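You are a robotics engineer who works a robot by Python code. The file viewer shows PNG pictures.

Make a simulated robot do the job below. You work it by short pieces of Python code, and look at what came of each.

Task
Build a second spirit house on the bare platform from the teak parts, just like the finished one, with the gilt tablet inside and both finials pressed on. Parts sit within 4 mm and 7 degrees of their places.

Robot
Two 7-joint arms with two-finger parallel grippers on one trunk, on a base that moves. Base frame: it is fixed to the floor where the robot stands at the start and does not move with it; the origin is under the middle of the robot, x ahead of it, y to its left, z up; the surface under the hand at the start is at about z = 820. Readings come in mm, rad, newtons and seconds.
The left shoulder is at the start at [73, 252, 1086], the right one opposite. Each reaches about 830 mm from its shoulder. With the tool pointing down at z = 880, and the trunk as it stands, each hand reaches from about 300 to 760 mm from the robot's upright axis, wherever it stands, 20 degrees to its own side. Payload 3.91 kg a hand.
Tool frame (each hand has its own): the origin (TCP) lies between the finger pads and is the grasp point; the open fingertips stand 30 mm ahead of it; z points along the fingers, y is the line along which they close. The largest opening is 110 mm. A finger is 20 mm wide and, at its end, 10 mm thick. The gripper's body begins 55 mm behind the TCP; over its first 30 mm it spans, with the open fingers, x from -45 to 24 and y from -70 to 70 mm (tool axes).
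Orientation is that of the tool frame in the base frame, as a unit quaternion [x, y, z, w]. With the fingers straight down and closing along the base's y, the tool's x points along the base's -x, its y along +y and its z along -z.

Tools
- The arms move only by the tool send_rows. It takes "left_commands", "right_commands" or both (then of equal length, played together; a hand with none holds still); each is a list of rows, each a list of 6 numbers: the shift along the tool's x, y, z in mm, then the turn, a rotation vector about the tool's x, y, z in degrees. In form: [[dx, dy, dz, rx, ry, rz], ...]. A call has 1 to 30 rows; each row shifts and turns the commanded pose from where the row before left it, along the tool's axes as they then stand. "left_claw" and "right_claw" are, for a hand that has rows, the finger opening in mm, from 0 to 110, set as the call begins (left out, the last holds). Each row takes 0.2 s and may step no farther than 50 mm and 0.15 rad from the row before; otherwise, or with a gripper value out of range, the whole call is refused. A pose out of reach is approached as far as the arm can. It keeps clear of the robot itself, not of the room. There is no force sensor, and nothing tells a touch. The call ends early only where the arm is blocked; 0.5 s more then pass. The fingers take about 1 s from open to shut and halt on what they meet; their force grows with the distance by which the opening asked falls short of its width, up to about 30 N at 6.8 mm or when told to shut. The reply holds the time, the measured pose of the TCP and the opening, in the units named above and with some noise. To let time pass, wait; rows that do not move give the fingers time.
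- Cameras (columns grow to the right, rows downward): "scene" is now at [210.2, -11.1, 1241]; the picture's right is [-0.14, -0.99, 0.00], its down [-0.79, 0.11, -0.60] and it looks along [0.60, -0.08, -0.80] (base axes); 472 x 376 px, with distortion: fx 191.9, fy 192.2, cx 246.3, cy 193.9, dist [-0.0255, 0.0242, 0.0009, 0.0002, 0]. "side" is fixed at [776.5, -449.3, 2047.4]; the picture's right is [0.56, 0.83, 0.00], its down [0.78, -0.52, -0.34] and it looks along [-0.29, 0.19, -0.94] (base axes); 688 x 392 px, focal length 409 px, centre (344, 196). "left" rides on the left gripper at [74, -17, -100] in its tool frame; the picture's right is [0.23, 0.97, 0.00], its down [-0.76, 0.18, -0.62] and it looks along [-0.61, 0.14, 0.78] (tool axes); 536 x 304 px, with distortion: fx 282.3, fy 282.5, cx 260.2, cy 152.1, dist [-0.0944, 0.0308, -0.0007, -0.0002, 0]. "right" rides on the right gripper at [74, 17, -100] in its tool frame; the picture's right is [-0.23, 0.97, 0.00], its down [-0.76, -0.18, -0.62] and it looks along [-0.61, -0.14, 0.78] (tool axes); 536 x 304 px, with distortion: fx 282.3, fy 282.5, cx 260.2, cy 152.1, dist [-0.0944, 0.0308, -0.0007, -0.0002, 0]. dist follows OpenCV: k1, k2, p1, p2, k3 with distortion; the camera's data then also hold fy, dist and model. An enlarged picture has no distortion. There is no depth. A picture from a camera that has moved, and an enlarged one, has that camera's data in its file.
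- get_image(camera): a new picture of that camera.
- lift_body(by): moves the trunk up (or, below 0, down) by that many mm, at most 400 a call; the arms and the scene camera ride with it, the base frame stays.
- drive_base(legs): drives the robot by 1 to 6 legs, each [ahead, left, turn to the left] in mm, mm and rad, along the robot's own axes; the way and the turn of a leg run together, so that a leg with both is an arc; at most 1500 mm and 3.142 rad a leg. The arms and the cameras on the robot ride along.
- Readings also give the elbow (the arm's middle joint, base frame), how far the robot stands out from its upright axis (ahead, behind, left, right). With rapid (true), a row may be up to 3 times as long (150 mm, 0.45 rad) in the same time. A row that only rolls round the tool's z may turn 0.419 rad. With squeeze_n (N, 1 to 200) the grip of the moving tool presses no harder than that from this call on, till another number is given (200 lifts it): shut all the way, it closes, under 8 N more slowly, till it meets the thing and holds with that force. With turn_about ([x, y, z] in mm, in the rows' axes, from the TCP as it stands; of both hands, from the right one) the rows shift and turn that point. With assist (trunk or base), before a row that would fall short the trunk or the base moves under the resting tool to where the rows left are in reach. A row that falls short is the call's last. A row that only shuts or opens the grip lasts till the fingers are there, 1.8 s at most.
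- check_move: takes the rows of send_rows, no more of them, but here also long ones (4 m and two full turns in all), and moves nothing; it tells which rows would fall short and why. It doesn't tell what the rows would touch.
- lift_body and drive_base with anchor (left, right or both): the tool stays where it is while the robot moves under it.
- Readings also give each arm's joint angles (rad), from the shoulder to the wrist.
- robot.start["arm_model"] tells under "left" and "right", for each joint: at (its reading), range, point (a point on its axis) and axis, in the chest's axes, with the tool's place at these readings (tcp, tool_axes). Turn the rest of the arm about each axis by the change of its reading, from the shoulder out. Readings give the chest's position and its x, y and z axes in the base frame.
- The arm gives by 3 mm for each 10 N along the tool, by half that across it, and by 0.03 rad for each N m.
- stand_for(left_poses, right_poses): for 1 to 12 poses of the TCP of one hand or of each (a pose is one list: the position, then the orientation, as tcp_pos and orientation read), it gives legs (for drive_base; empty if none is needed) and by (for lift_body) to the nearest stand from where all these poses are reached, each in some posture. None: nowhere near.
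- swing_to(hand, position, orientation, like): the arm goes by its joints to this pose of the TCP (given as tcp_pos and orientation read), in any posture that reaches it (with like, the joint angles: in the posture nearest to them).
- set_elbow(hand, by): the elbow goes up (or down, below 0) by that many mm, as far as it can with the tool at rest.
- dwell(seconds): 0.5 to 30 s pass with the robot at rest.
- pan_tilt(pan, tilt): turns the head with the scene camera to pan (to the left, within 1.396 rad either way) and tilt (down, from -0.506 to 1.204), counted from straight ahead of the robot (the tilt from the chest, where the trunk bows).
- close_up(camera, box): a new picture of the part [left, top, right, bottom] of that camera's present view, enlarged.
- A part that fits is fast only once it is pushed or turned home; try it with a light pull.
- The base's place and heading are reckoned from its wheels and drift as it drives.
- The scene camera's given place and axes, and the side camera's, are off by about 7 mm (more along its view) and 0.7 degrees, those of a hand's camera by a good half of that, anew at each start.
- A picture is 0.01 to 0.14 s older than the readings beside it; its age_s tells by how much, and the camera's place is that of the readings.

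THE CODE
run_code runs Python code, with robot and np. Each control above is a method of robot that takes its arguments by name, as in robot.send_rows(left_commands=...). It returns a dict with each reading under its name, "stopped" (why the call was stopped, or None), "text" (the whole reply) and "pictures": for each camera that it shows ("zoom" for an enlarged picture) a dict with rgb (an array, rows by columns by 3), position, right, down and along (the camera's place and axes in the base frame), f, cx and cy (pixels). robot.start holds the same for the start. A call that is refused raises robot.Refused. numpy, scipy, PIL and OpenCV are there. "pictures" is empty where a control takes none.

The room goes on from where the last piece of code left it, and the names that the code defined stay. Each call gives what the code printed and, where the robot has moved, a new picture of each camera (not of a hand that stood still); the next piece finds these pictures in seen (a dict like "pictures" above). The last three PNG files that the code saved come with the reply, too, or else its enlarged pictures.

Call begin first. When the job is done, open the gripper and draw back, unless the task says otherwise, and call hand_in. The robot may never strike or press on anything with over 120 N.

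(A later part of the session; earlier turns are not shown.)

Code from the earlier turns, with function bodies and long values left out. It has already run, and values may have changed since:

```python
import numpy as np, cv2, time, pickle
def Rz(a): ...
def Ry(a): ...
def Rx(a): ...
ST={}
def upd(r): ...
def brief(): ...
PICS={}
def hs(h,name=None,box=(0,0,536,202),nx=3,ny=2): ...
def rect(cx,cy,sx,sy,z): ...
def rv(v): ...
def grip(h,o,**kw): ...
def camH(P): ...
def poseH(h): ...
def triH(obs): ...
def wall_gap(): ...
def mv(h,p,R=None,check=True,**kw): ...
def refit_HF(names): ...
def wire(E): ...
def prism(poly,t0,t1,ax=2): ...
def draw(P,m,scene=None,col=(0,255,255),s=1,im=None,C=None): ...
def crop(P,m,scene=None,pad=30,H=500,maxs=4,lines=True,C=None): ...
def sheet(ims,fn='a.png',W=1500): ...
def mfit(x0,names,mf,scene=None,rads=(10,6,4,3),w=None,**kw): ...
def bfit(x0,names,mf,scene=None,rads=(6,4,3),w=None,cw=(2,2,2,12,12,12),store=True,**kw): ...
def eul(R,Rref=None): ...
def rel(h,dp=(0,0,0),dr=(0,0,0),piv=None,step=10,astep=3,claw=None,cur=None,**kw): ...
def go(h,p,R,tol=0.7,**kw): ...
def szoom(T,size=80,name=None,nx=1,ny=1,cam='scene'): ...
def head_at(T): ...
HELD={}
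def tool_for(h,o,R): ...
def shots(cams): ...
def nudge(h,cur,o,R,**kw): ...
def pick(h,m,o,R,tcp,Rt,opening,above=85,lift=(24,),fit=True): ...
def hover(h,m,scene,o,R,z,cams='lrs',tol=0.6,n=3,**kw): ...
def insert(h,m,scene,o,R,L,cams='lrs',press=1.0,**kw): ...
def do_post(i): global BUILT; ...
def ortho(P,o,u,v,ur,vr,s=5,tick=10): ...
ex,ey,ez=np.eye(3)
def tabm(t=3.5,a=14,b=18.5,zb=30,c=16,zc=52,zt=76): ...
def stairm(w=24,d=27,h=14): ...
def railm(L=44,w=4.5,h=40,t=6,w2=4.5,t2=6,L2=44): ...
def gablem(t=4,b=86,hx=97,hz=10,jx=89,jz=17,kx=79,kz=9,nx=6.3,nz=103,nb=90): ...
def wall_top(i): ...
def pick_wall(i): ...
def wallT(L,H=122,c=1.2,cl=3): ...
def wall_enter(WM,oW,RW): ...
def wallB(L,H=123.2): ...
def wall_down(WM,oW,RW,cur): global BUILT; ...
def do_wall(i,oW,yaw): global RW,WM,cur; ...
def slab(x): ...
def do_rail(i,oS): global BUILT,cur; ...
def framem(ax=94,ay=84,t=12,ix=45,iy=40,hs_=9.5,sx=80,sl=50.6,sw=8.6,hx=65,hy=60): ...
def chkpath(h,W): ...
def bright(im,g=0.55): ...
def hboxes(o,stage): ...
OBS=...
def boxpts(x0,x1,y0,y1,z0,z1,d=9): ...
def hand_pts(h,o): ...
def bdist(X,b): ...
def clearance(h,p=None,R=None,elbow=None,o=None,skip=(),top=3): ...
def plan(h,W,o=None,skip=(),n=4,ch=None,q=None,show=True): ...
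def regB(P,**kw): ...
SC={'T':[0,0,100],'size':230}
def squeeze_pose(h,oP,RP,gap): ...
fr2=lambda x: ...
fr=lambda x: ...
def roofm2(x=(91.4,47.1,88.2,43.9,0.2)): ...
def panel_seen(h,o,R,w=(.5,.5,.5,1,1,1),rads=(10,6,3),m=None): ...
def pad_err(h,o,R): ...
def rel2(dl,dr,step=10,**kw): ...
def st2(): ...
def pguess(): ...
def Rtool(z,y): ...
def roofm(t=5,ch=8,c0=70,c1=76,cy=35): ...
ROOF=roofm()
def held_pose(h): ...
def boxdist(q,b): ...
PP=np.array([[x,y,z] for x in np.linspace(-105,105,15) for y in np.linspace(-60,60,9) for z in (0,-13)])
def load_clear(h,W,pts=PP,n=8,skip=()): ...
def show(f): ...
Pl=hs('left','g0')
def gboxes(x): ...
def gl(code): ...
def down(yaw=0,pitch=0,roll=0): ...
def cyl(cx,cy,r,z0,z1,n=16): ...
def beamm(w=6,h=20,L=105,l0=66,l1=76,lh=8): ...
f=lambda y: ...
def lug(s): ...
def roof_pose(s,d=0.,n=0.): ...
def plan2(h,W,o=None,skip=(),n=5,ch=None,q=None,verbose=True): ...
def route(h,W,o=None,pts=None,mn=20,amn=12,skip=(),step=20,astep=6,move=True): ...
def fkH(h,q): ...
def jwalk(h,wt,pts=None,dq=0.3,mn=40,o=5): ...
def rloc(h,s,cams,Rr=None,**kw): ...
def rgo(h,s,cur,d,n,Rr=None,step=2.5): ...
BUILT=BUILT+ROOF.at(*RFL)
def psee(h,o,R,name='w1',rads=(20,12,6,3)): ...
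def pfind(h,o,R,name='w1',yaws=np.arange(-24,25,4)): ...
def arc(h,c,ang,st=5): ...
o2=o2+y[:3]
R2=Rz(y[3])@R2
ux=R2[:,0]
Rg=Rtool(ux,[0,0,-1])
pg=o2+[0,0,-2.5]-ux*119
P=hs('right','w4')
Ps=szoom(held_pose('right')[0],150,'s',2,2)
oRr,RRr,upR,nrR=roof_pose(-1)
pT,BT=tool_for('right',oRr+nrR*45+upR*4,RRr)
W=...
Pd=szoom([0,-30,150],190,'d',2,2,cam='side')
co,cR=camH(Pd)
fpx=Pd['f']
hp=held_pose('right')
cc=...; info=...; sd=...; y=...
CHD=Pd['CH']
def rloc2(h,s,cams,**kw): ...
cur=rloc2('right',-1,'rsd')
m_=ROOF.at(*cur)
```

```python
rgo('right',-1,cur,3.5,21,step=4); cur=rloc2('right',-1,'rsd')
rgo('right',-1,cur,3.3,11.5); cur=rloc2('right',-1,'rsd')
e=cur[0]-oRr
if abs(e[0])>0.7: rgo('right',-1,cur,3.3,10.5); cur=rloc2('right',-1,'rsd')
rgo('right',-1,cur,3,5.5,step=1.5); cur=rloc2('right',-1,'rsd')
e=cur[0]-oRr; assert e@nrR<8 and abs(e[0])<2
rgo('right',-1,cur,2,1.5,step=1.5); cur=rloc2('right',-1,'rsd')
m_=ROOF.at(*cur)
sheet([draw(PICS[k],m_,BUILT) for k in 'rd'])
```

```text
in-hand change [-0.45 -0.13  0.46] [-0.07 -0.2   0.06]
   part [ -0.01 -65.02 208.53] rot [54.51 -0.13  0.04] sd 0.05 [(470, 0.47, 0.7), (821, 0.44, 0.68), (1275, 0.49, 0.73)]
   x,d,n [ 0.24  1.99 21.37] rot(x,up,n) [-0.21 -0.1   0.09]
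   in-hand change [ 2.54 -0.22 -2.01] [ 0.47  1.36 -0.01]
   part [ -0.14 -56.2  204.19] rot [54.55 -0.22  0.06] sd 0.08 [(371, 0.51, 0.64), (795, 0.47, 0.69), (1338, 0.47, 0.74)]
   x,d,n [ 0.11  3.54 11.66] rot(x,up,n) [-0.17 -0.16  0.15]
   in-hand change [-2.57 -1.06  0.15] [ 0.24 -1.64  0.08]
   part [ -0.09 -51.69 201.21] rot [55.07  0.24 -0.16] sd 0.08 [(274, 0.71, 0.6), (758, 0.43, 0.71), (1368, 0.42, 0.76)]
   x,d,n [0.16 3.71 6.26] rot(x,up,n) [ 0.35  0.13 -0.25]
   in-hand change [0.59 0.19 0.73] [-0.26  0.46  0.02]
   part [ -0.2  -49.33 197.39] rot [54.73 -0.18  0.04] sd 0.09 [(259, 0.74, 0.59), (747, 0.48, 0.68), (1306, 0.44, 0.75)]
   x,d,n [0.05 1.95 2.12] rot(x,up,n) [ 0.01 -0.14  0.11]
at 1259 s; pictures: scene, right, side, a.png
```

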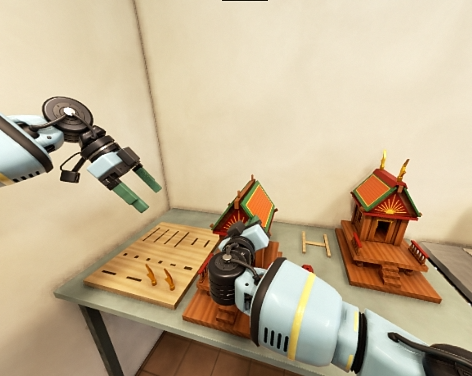

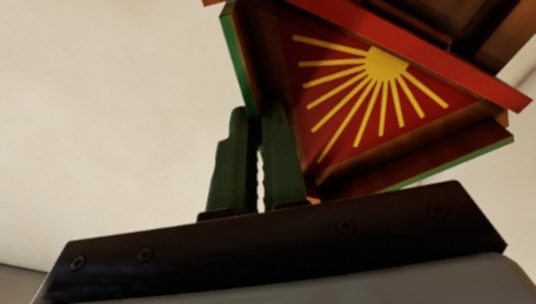

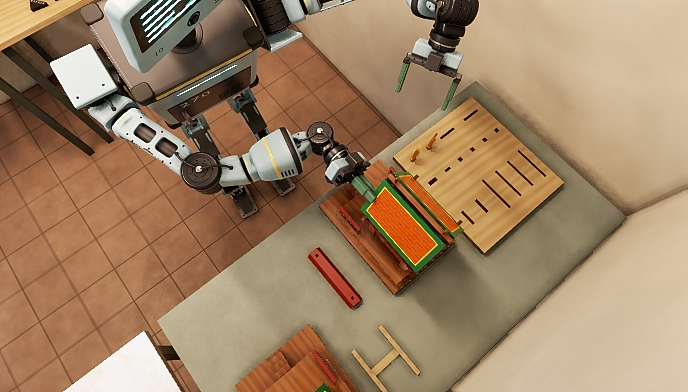

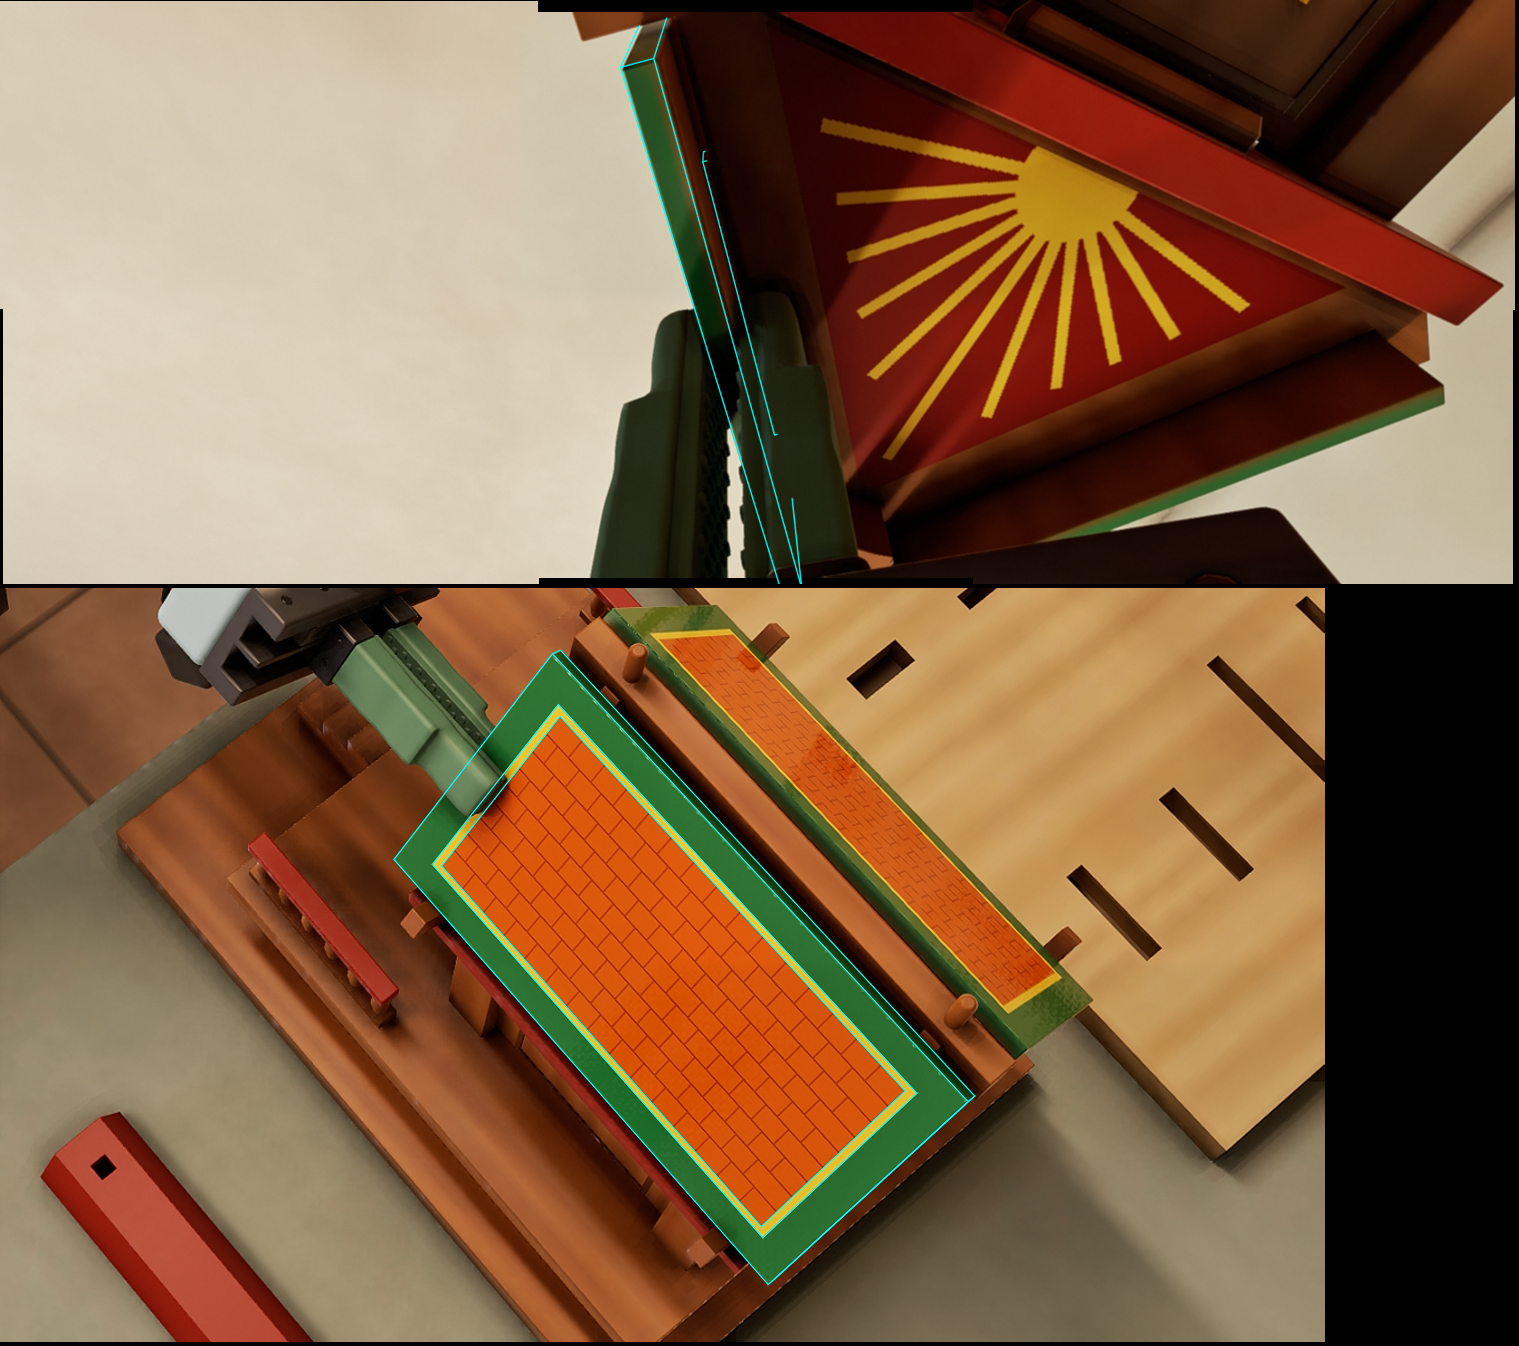

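```python
rgo('right',-1,cur,0.4,0.4,step=1.0); cur=rloc2('right',-1,'rsd')
grip('right',22); upd(robot.dwell(seconds=0.8))
rel('right',[-30,0,0],step=5); rel('right',[-60,0,0],step=15)
cur=rloc2(None,-1,'rsd',guess=(oRr,RRr))
RFR=cur
m_=ROOF.at(*cur)
sheet([draw(PICS[k],m_,BUILT) for k in 'rd'])
```

```text
in-hand change [0.96 0.67 0.17] [-0.31  0.74  0.03]
   part [ -0.1  -48.76 195.92] rot [54.67 -0.2   0.  ] sd 0.09 [(237, 0.56, 0.63), (747, 0.5, 0.68), (1321, 0.45, 0.76)]
   x,d,n [0.15 1.09 0.81] rot(x,up,n) [-0.05 -0.17  0.09]
   part [ -0.06 -49.04 195.12] rot [54.59 -0.15 -0.06] sd 0.09 [(275, 0.45, 0.79), (834, 0.43, 0.72), (1357, 0.41, 0.78)]
   x,d,n [0.19 0.27 0.57] rot(x,up,n) [-0.13 -0.16  0.01]
at 1264 s; pictures: scene, right, side, a.png
```

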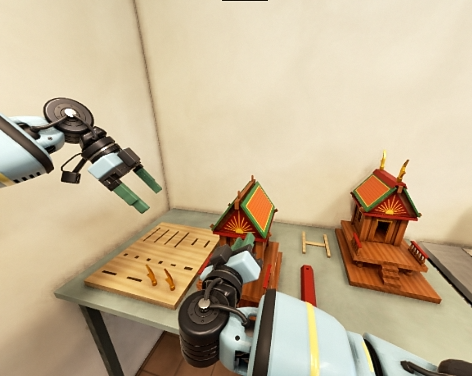

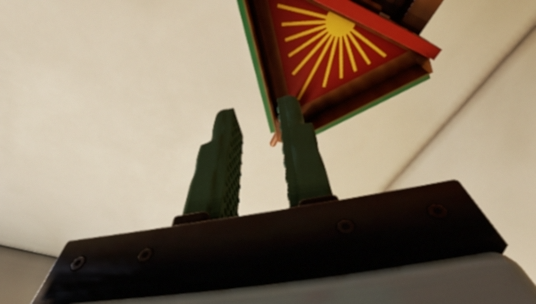

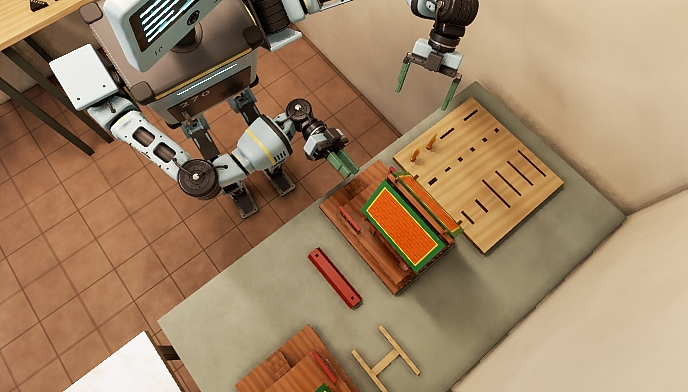

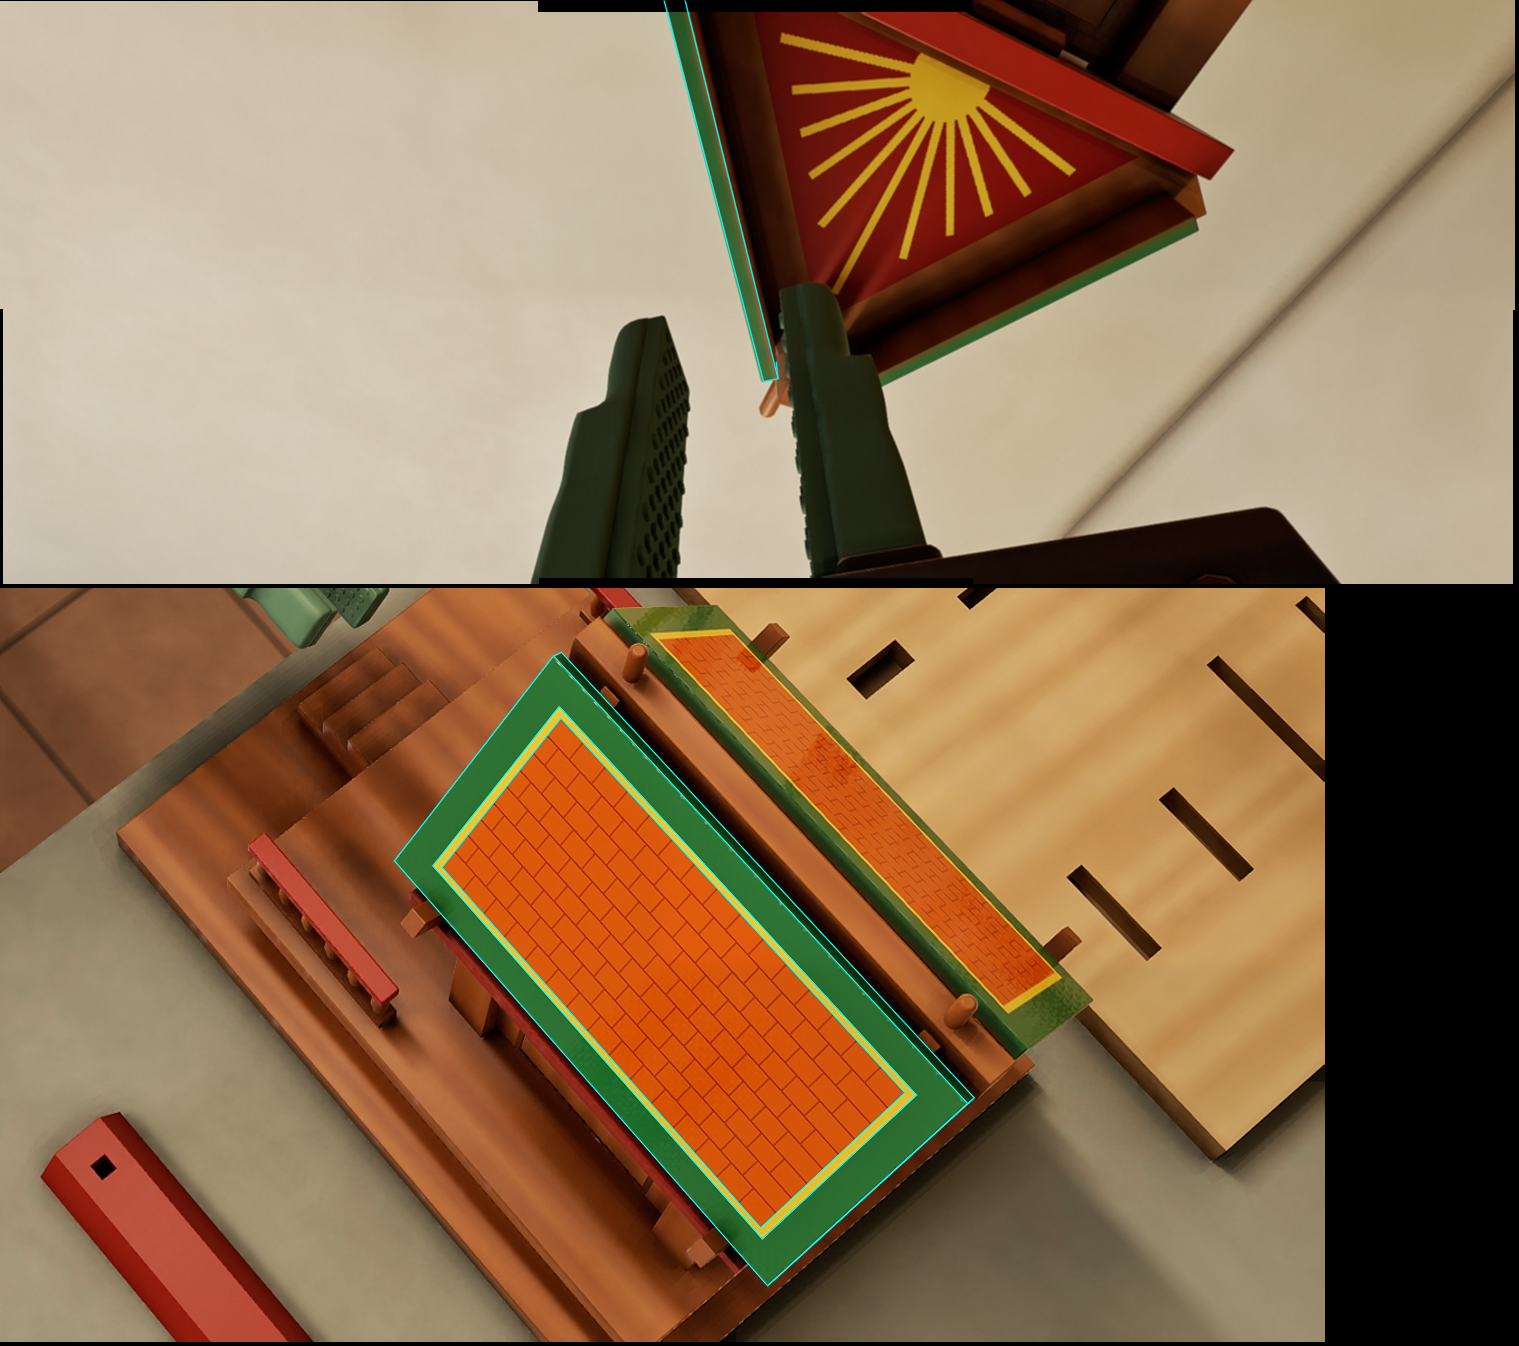

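```python
BUILT=BUILT+ROOF.at(*RFR)
OBS['roofR']=[np.array([-106.,106,-w,0,135,z]) for w,z in [(88,160),(76,178),(63,196),(51,213),(38,231),(26,247)]]
OBS['cap']=[np.array([-150.,70,-270,-205,-77,-52])]
route('right',[(np.array([-230,-250,260.]),Rx(-50)@BT)],o=22)
print(ST['right_joint angles'])
jwalk('right',[-0.6,-0.3,0.5],o=22,dq=0.5,mn=30)
jwalk('right',[-0.9,0.35,0.7],o=22,dq=0.7,mn=30)
print(poseH('right'))
W=[(np.array([-300,-380,260.]),down(-180,-30)),(np.array([-380,-400,200.]),down(-180))]
plan2('right',W,o=22); print(chkpath('right',W))
sheet([Pl['rgb']],W=200)
```

```text
[-230. -250.  260.] err 0.0 q [ 2.13  0.39 -1.67  2.14  0.07 -1.64  0.19] elb [-427. -557.  291.] [(77, 'finger', 'roofR'), (98, 'finger', 'g_front')]
[2.143, 0.394, -1.663, 2.142, 0.082, -1.639, 0.18]
   q [ 2.11  0.4  -1.66  2.14 -0.17 -1.19  0.28]
   q [ 2.11  0.4  -1.65  2.15 -0.37 -0.75  0.38]
   q [ 2.06  0.4  -1.61  2.14 -0.53 -0.27  0.4 ]
   q [ 2.19  0.39 -1.74  2.14 -0.53  0.27  0.38]
(array([-468.5 ,  -80.94,  195.96]), array([[ 0.93,  0.26, -0.27],
       [ 0.33, -0.25,  0.91],
       [ 0.17, -0.93, -0.32]]))
[-300. -380.  260.] err 0.0 q [ 2.96  0.65 -2.14  2.07 -1.39  1.11  1.19] elb [-574. -626.  473.] [(254, 'camera', 'roofR'), (254, 'finger', 'mine')]
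[-380. -400.  200.] err 0.0 q [ 2.86  0.71 -2.15  2.08 -1.01  1.33  1.01] elb [-562. -643.  447.] [(262, 'finger', 'table'), (324, 'finger', 'cap')]
every row is in reach
at 1275 s; pictures: scene, right, side, a.png
```

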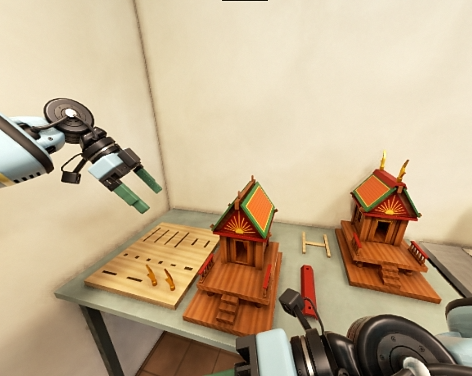

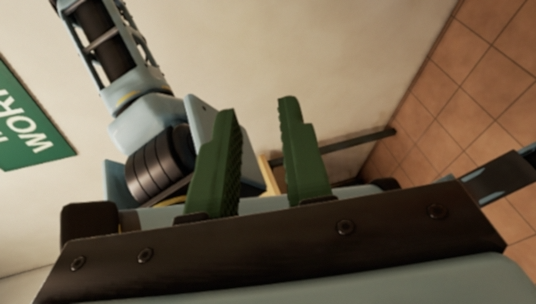

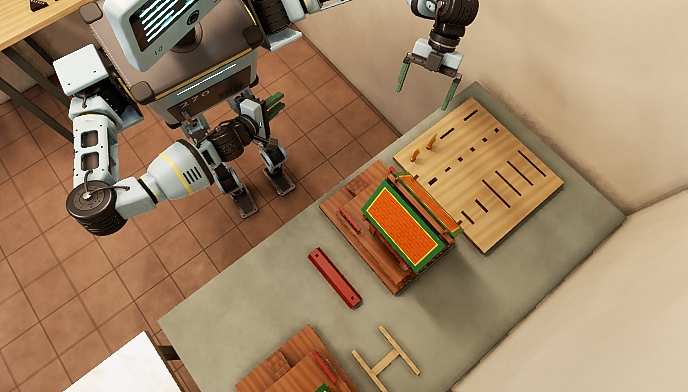

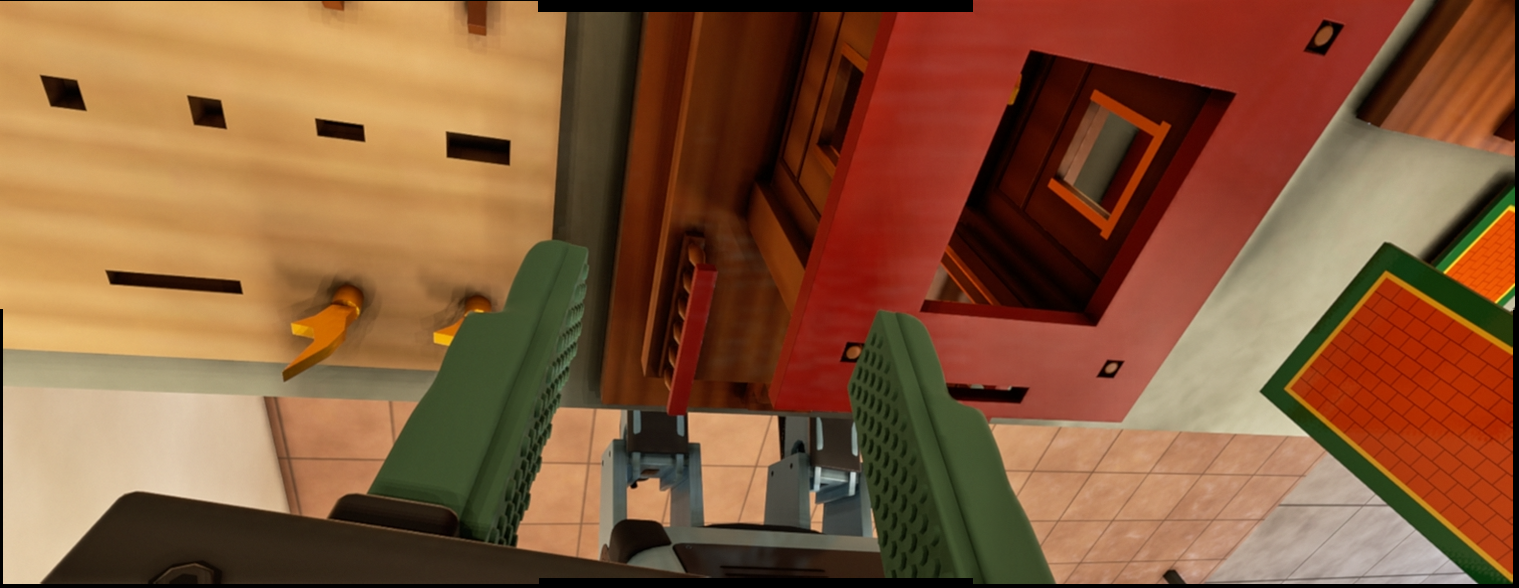

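```python
route('right',[(np.array([-400,-400,200.]),down(-180))],o=22)
route('left',[(np.array([-310,150,340.]),down(275,30))],o=110)
r=upd(robot.drive_base(legs=[[140,130,0],[140,0,0]])); print(r['stopped']); brief()
print(poseH('left')[0],poseH('right')[0],wall_gap())
head_at([0,-50,150])
route('left',[(np.array([-10,230,310.]),down(270,35))],o=110)
route('right',[(np.array([-40,-300,130.]),down(-250,10))],o=110)
grip('right',110)
P=hs('left','v1'); print(regB(P)); Pr=hs('right','v2'); print(regB(Pr)); refit_HF(['v1','v2'])
sheet([draw(P,BUILT),draw(Pr,BUILT)])
```

```text
[-400. -400.  200.] err 0.0 q [ 2.96  0.7  -2.24  2.15 -0.96  1.27  1.01] elb [-580. -640.  464.] [(258, 'camera', 'mine'), (258, 'camera', 'roofR')]
[-310.  150.  340.] err 0.0 q [ 2.73  1.24 -1.68  1.67 -0.86  1.74  2.4 ] elb [-549.  367.  340.] [(166, 'finger', 'roofL'), (178, 'finger', 'g_front')]
None
left [ 575.9  104.7 1235.4] z [ 0.08 -0.49 -0.87] y [0.99 0.17 0.  ] open 109.9 q [ 2.69  1.24 -1.64  1.67 -0.87  1.75  2.4 ] elb [321.8, 299.9, 1233.7]
right [ 531.8 -449.3 1097. ] z [-0.  0. -1.] y [ 0.08 -1.   -0.  ] open 22.4 q [ 2.64  0.82 -1.84  2.14 -1.11  1.52  1.15] elb [402.8, -730.3, 1290.1]
base [145.4, -252.2, -0.01] chest [188.3, -254.2, 1159.1] [0.9033, -0.0133, -0.4289] trunk [-413.0, 101.0]
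[-16.79 248.21 338.26] [-111.4  -299.43  199.86] 84.16135338947231
[-10. 230. 310.] err 0.0 q [ 2.61  1.26 -1.65  1.72 -0.82  1.63  2.31] elb [-250.  472.  325.] [(80, 'forearm', 'wall'), (171, 'finger', 'roofL')]
[ -40. -300.  130.] err 0.0 q [ 2.53  0.75 -2.04  1.9  -1.09  1.27  2.11] elb [-234. -555.  371.] [(130, 'finger', 'g_front'), (133, 'finger', 'fin')]
(array([ 1.14,  1.06,  1.1 ,  0.14,  0.03, -0.08]), [(369, 0.48, 0.75)])
(array([-10.4 ,   1.06,  -3.97,   0.36,  -0.82,  -1.25]), [(186, 0.5, 0.79)])
HF [ 617.41 -142.19  898.55    5.96] change [ 2.08 -1.26  1.41  0.71] res [0.43 0.28 2.12 0.15 0.41 0.59] [ 0.   -0.   -0.   -0.29  0.37 -0.05]
at 1290 s; pictures: scene, right, left, side, a.png
```

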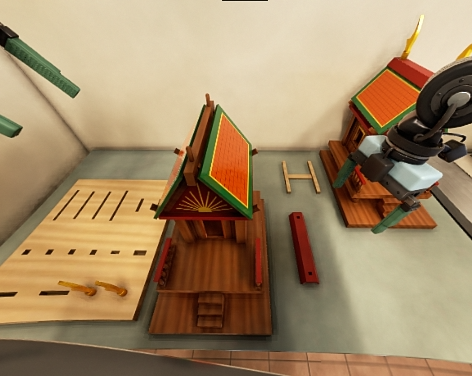

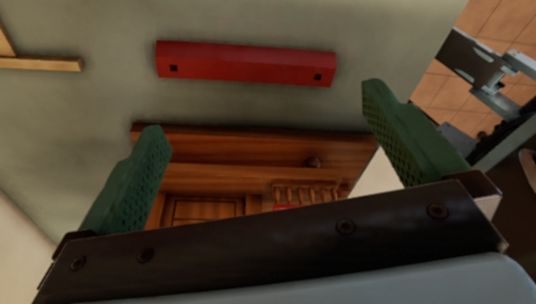

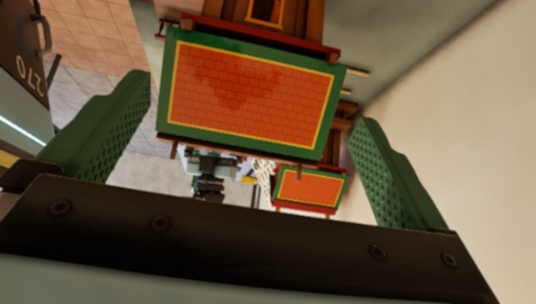

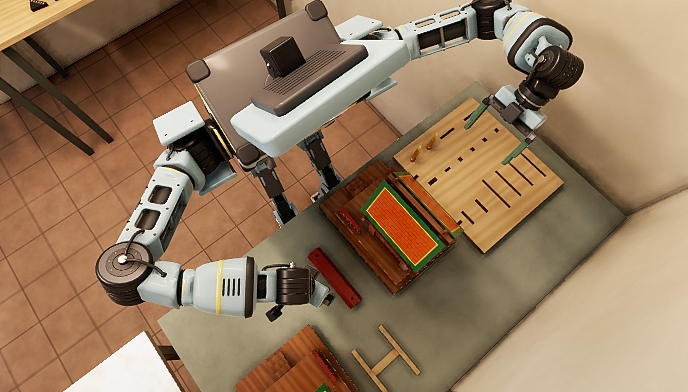

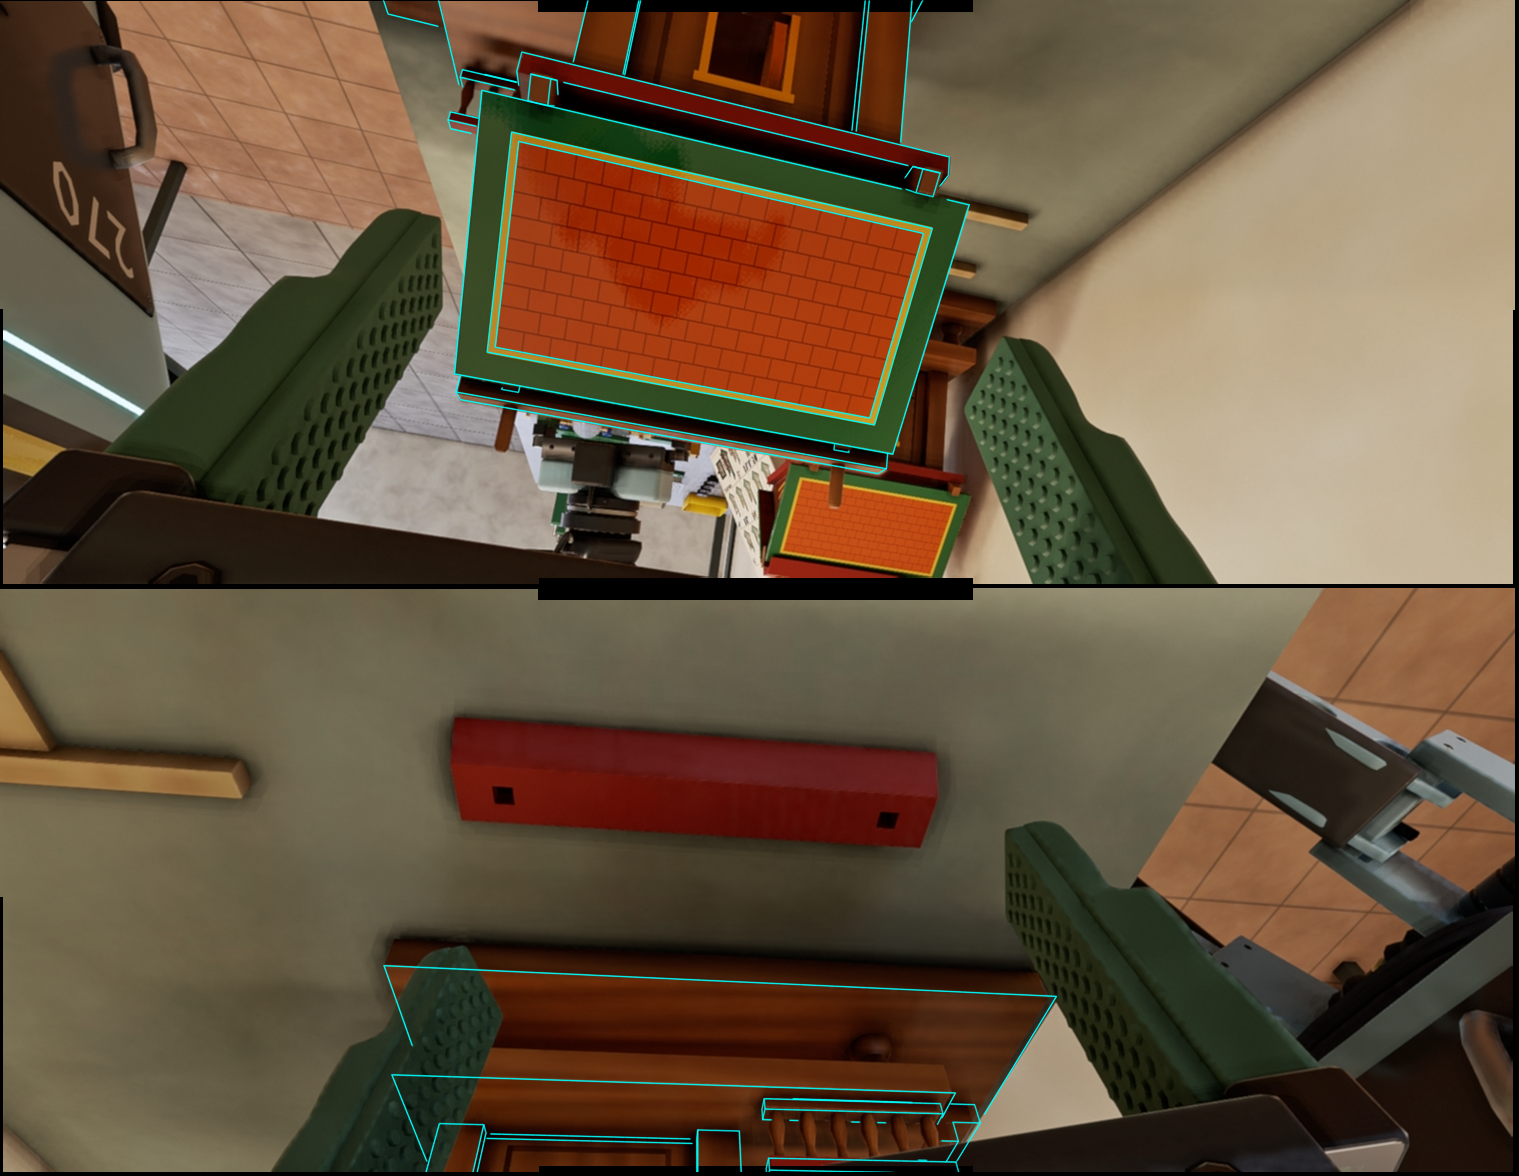

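```python
refit_HF(['v1']); PICS['v2'].pop('CH',None)
route('right',[(np.array([-40,-260,270.]),down(-265,35))],o=110)
Pr=hs('right','v3'); print(regB(Pr)); refit_HF(['v1','v3'])
route('right',[(np.array([-60,-290,120.]),down(-200,0)),(np.array([-75,-245,30.]),down(-180,0))],o=110)
Pc1=hs('right','c2')
route('right',[(np.array([-10,-250,40.]),down(-100,0)),(np.array([0,-245,20.]),down(-10,0))],o=110)
Pc2=hs('right','c3')
sheet([bright(Pc1['rgb'],0.7),bright(Pc2['rgb'],0.7)])
```

```text
HF [ 614.83 -142.22  896.43    5.33] change [-2.59 -0.03 -2.12 -0.64] res [0. 0. 0. 0. 0. 0.] [-0.   -0.    0.   -0.14 -0.04 -0.  ]
[ -40. -260.  270.] err 0.0 q [ 2.59  0.83 -1.83  1.78 -0.69  1.27  2.24] elb [-260. -571.  384.] [(146, 'body', 'fin'), (153, 'camera', 'fin')]
(array([-3.26, -0.34, -2.8 ,  0.19,  0.01, -0.27]), [(657, 0.48, 0.82)])
HF [ 616.02 -141.99  897.56    5.52] change [1.19 0.23 1.13 0.19] res [0.55 0.14 1.13 0.03 0.01 0.13] [-0.   -0.    0.   -0.17 -0.03 -0.06]
[ -60. -290.  120.] err 0.0 q [ 2.48  0.72 -1.95  2.02 -1.28  1.37  1.45] elb [-223. -546.  363.] [(108, 'body', 'g_front'), (117, 'body', 'roofR')]
[ -75. -245.   30.] err 0.0 q [ 2.3   0.59 -2.01  2.06 -1.48  1.22  1.3 ] elb [-182. -515.  323.] [(54, 'finger', 'cap'), (66, 'finger', 'mine')]
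[ -10. -250.   40.] err 0.0 q [ 2.24  0.54 -1.92  1.82 -1.44  1.3  -0.29] elb [-169. -503.  308.] [(52, 'finger', 'cap'), (59, 'camera', 'roofR')]
[   0. -245.   20.] err 0.0 q [ 2.16  0.52 -1.89  1.76 -1.49  1.31 -1.87] elb [-162. -496.  287.] [(44, 'finger', 'cap'), (49, 'camera', 'roofR')]
at 1304 s; pictures: scene, right, side, a.png
```

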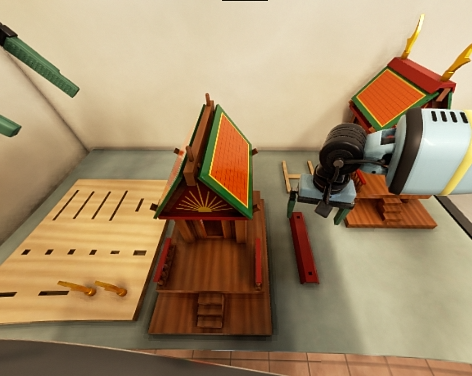

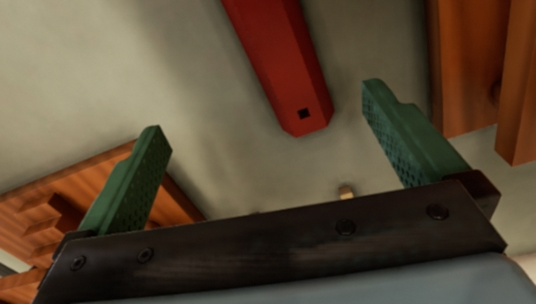

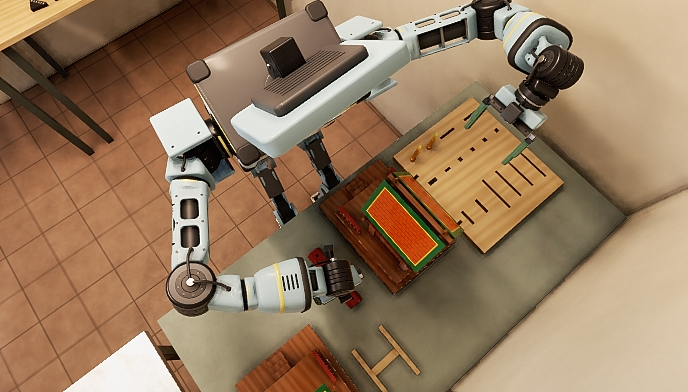

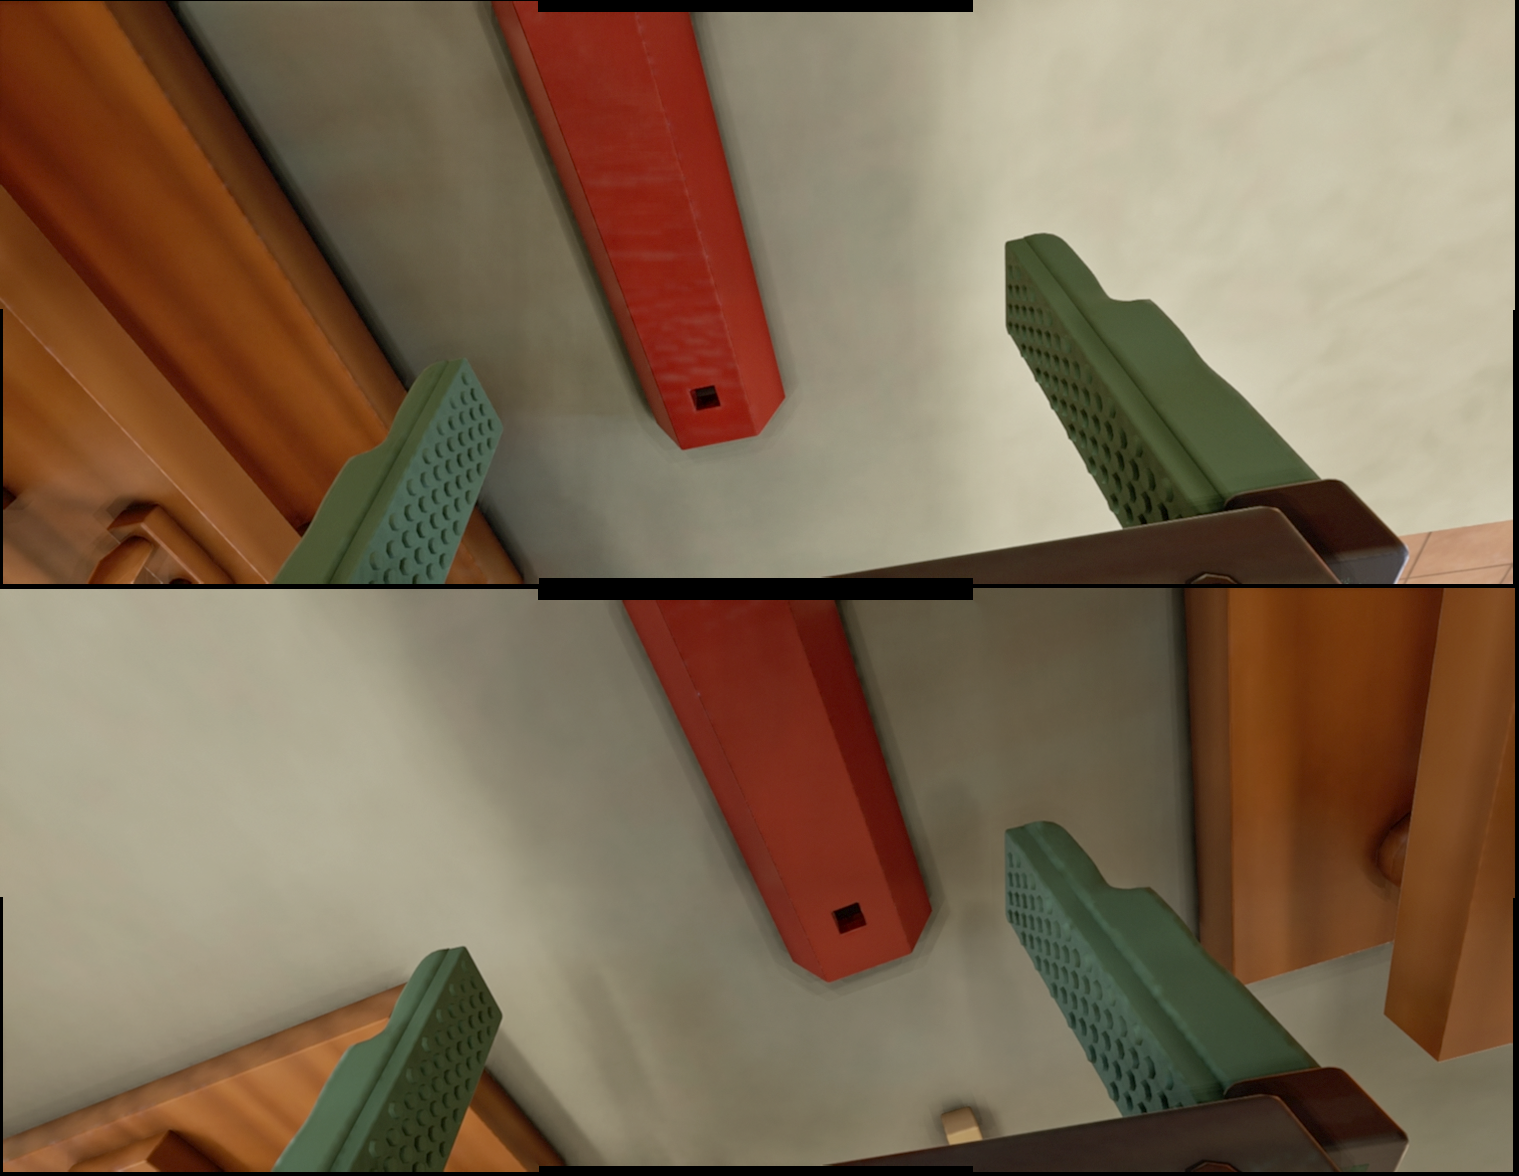

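```python
def capm(a=13,b=24,h=16,L=105,hx=81,hw=4,t=4):
    d=np.array([b-a,-h]); d=d/np.linalg.norm(d); n=np.array([d[1],-d[0]])  # inward normal
    p2=np.array([b,-h])+n*t; s=(-t-p2[1])/d[1]; p3=p2+d*s
    poly=[(-a,0),(-b,-h),(-p2[0],p2[1]),(-p3[0],p3[1]),(p3[0],p3[1]),(p2[0],p2[1]),(b,-h),(a,0)]
    return prism(poly,-L,L,0)+rect(hx,0,2*hw,2*hw,0.05)+rect(-hx,0,2*hw,2*hw,0.05)
Ec=np.array(capm().E).reshape(-1,3); print(Ec.min(0),Ec.max(0),np.array(rect(81,0,8,8,0).E).reshape(-1,3).max(0))
t1=triH([('c2',(706,397)),('v2',(887,232))]); t2=triH([('c3',(849,329)),('v2',(503,207))]); print(t1,t2)
oc=(t1[0]+t2[0])/2; dd=t2[0]-t1[0]; Rc=Rz(np.degrees(np.arctan2(dd[1],dd[0]))); print(oc,np.linalg.norm(dd),eul(Rc))
f=lambda y:capm(*y[4:10]).at(oc+y[:3],Rz(y[3])@Rc)
y,info,sd=mfit(np.array([0,0,0,0,13,24,16,105,81,4.]),['c2','c3','v2'],f,rads=(12,8,5,3),usegreen=False); print(y,info,sd)
Ps=szoom(oc+Rc@[-105,0,-8],50,'s')
sheet([crop(k,f(y),H=420,pad=15) for k in ('c2','c3','v2')]+[bright(Ps['rgb'])])
```

```text
Traceback (most recent call last):
  File "code174", line 6, in <module>
    Ec=np.array(capm().E).reshape(-1,3); print(Ec.min(0),Ec.max(0),np.array(rect(81,0,8,8,0).E).reshape(-1,3).max(0))
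                ~~~~^^
  File "code174", line 5, in capm
    return prism(poly,-L,L,0)+rect(hx,0,2*hw,2*hw,0.05)+rect(-hx,0,2*hw,2*hw,0.05)
           ~~~~~~~~~~~~~~~~~~^~~~~~~~~~~~~~~~~~~~~~~~~~
AttributeError: 'list' object has no attribute 'E'
at 1304 s; pictures: none, as the robot has not moved
```

```python
def capm(a=13,b=24,h=16,L=105,hx=81,hw=4,t=4):
    d=np.array([b-a,-h]); d=d/np.linalg.norm(d); n=np.array([d[1],-d[0]])  # inward normal
    p2=np.array([b,-h])+n*t; s=(-t-p2[1])/d[1]; p3=p2+d*s
    poly=[(-a,0),(-b,-h),(-p2[0],p2[1]),(-p3[0],p3[1]),(p3[0],p3[1]),(p2[0],p2[1]),(b,-h),(a,0)]
    return prism(poly,-L,L,0)+wire(rect(hx,0,2*hw,2*hw,0.05)+rect(-hx,0,2*hw,2*hw,0.05))
Ec=np.array(capm().E).reshape(-1,3); print(Ec.min(0),Ec.max(0),np.array(rect(81,0,8,8,0)).reshape(-1,3).max(0))
t1=triH([('c2',(706,397)),('v2',(887,232))]); t2=triH([('c3',(849,329)),('v2',(503,207))]); print(t1,t2)
oc=(t1[0]+t2[0])/2; dd=t2[0]-t1[0]; Rc=Rz(np.degrees(np.arctan2(dd[1],dd[0]))); print(oc,np.linalg.norm(dd),eul(Rc))
f=lambda y:capm(*y[4:10]).at(oc+y[:3],Rz(y[3])@Rc)
y,info,sd=mfit(np.array([0,0,0,0,13,24,16,105,81,4.]),['c2','c3','v2'],f,rads=(12,8,5,3),usegreen=False); print(y,info,sd)
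Ps=szoom(oc+Rc@[-105,0,-8],50,'s')
sheet([crop(k,f(y),H=420,pad=15) for k in ('c2','c3','v2')]+[bright(Ps['rgb'])])
```

```text
[-105.    -24.    -18.27] [105.    24.     0.05] [85.  4.  0.]
(array([-125.24, -226.11,  -59.13]), array([0.22, 0.22])) (array([  37.59, -223.5 ,  -60.24]), array([0.67, 0.67]))
[ -43.83 -224.8   -59.68] 162.85204010907884 [0.   0.   0.92]
[-0.66  0.07  0.52 -0.29 12.9  23.23 17.76 99.78 80.94  4.03] [(109, 0.32, 0.91), (94, 0.19, 0.95), (114, 0.56, 0.77)] [0.03 0.02 0.08 0.02 0.02 0.03 0.12 0.07 0.08 0.04]
at 1304 s; pictures: a.png
```

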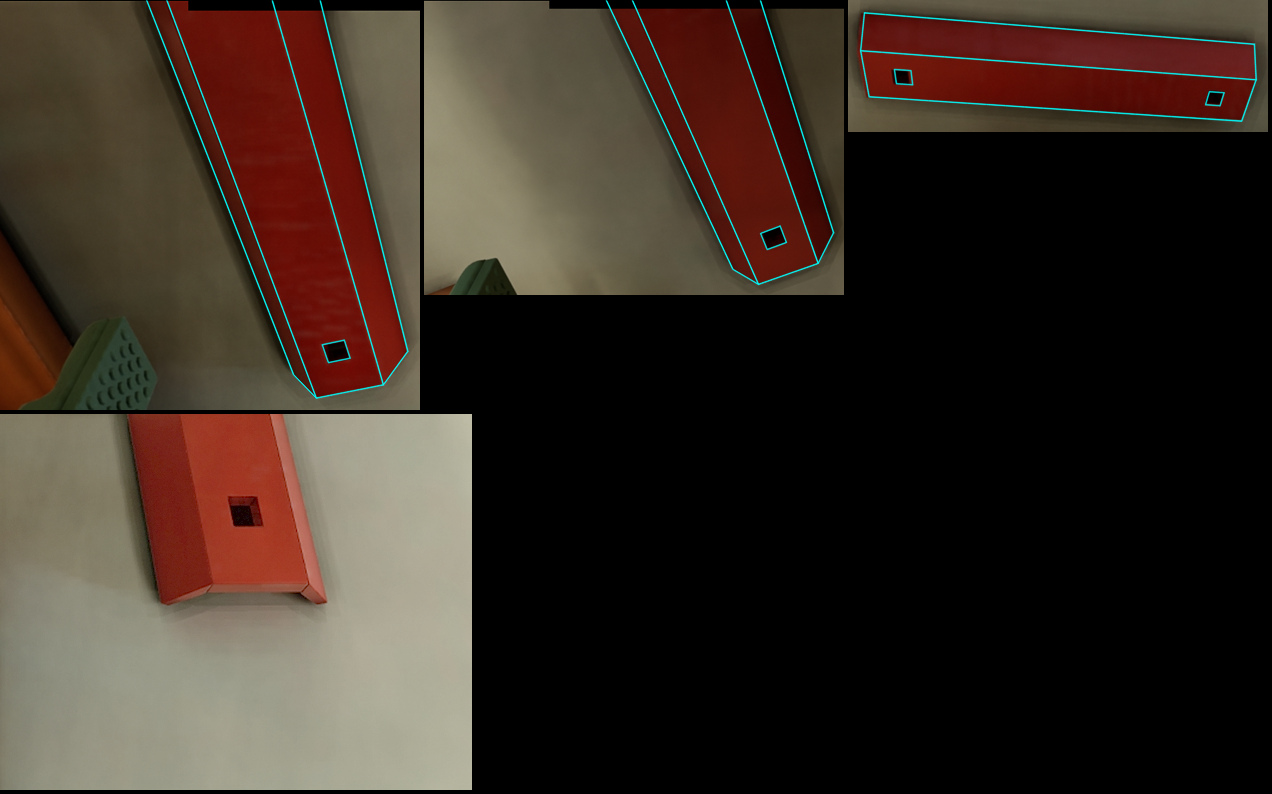

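```python
oc=oc+y[:3]; Rc=Rz(y[3])@Rc; cp=y[4:10].copy(); print(oc,cp)
a=ortho(Ps,oc+Rc@[-cp[3],0,0],-Rc[:,1],ez,(-32,32),(-24,6),s=22,tick=2)
head_at([160,-488,250])
Pf=szoom([160,-488.5,250],40,'sf')
b=ortho(Pf,[157,-488.5,255],-ey,ez,(-32,32),(-30,10),s=22,tick=2)
sheet([bright(np.array(a)),bright(np.array(b))])
```

```text
[ -44.48 -224.73  -59.17] [12.9  23.23 17.76 99.78 80.94  4.03]
at 1305 s; pictures: scene, side, a.png
```

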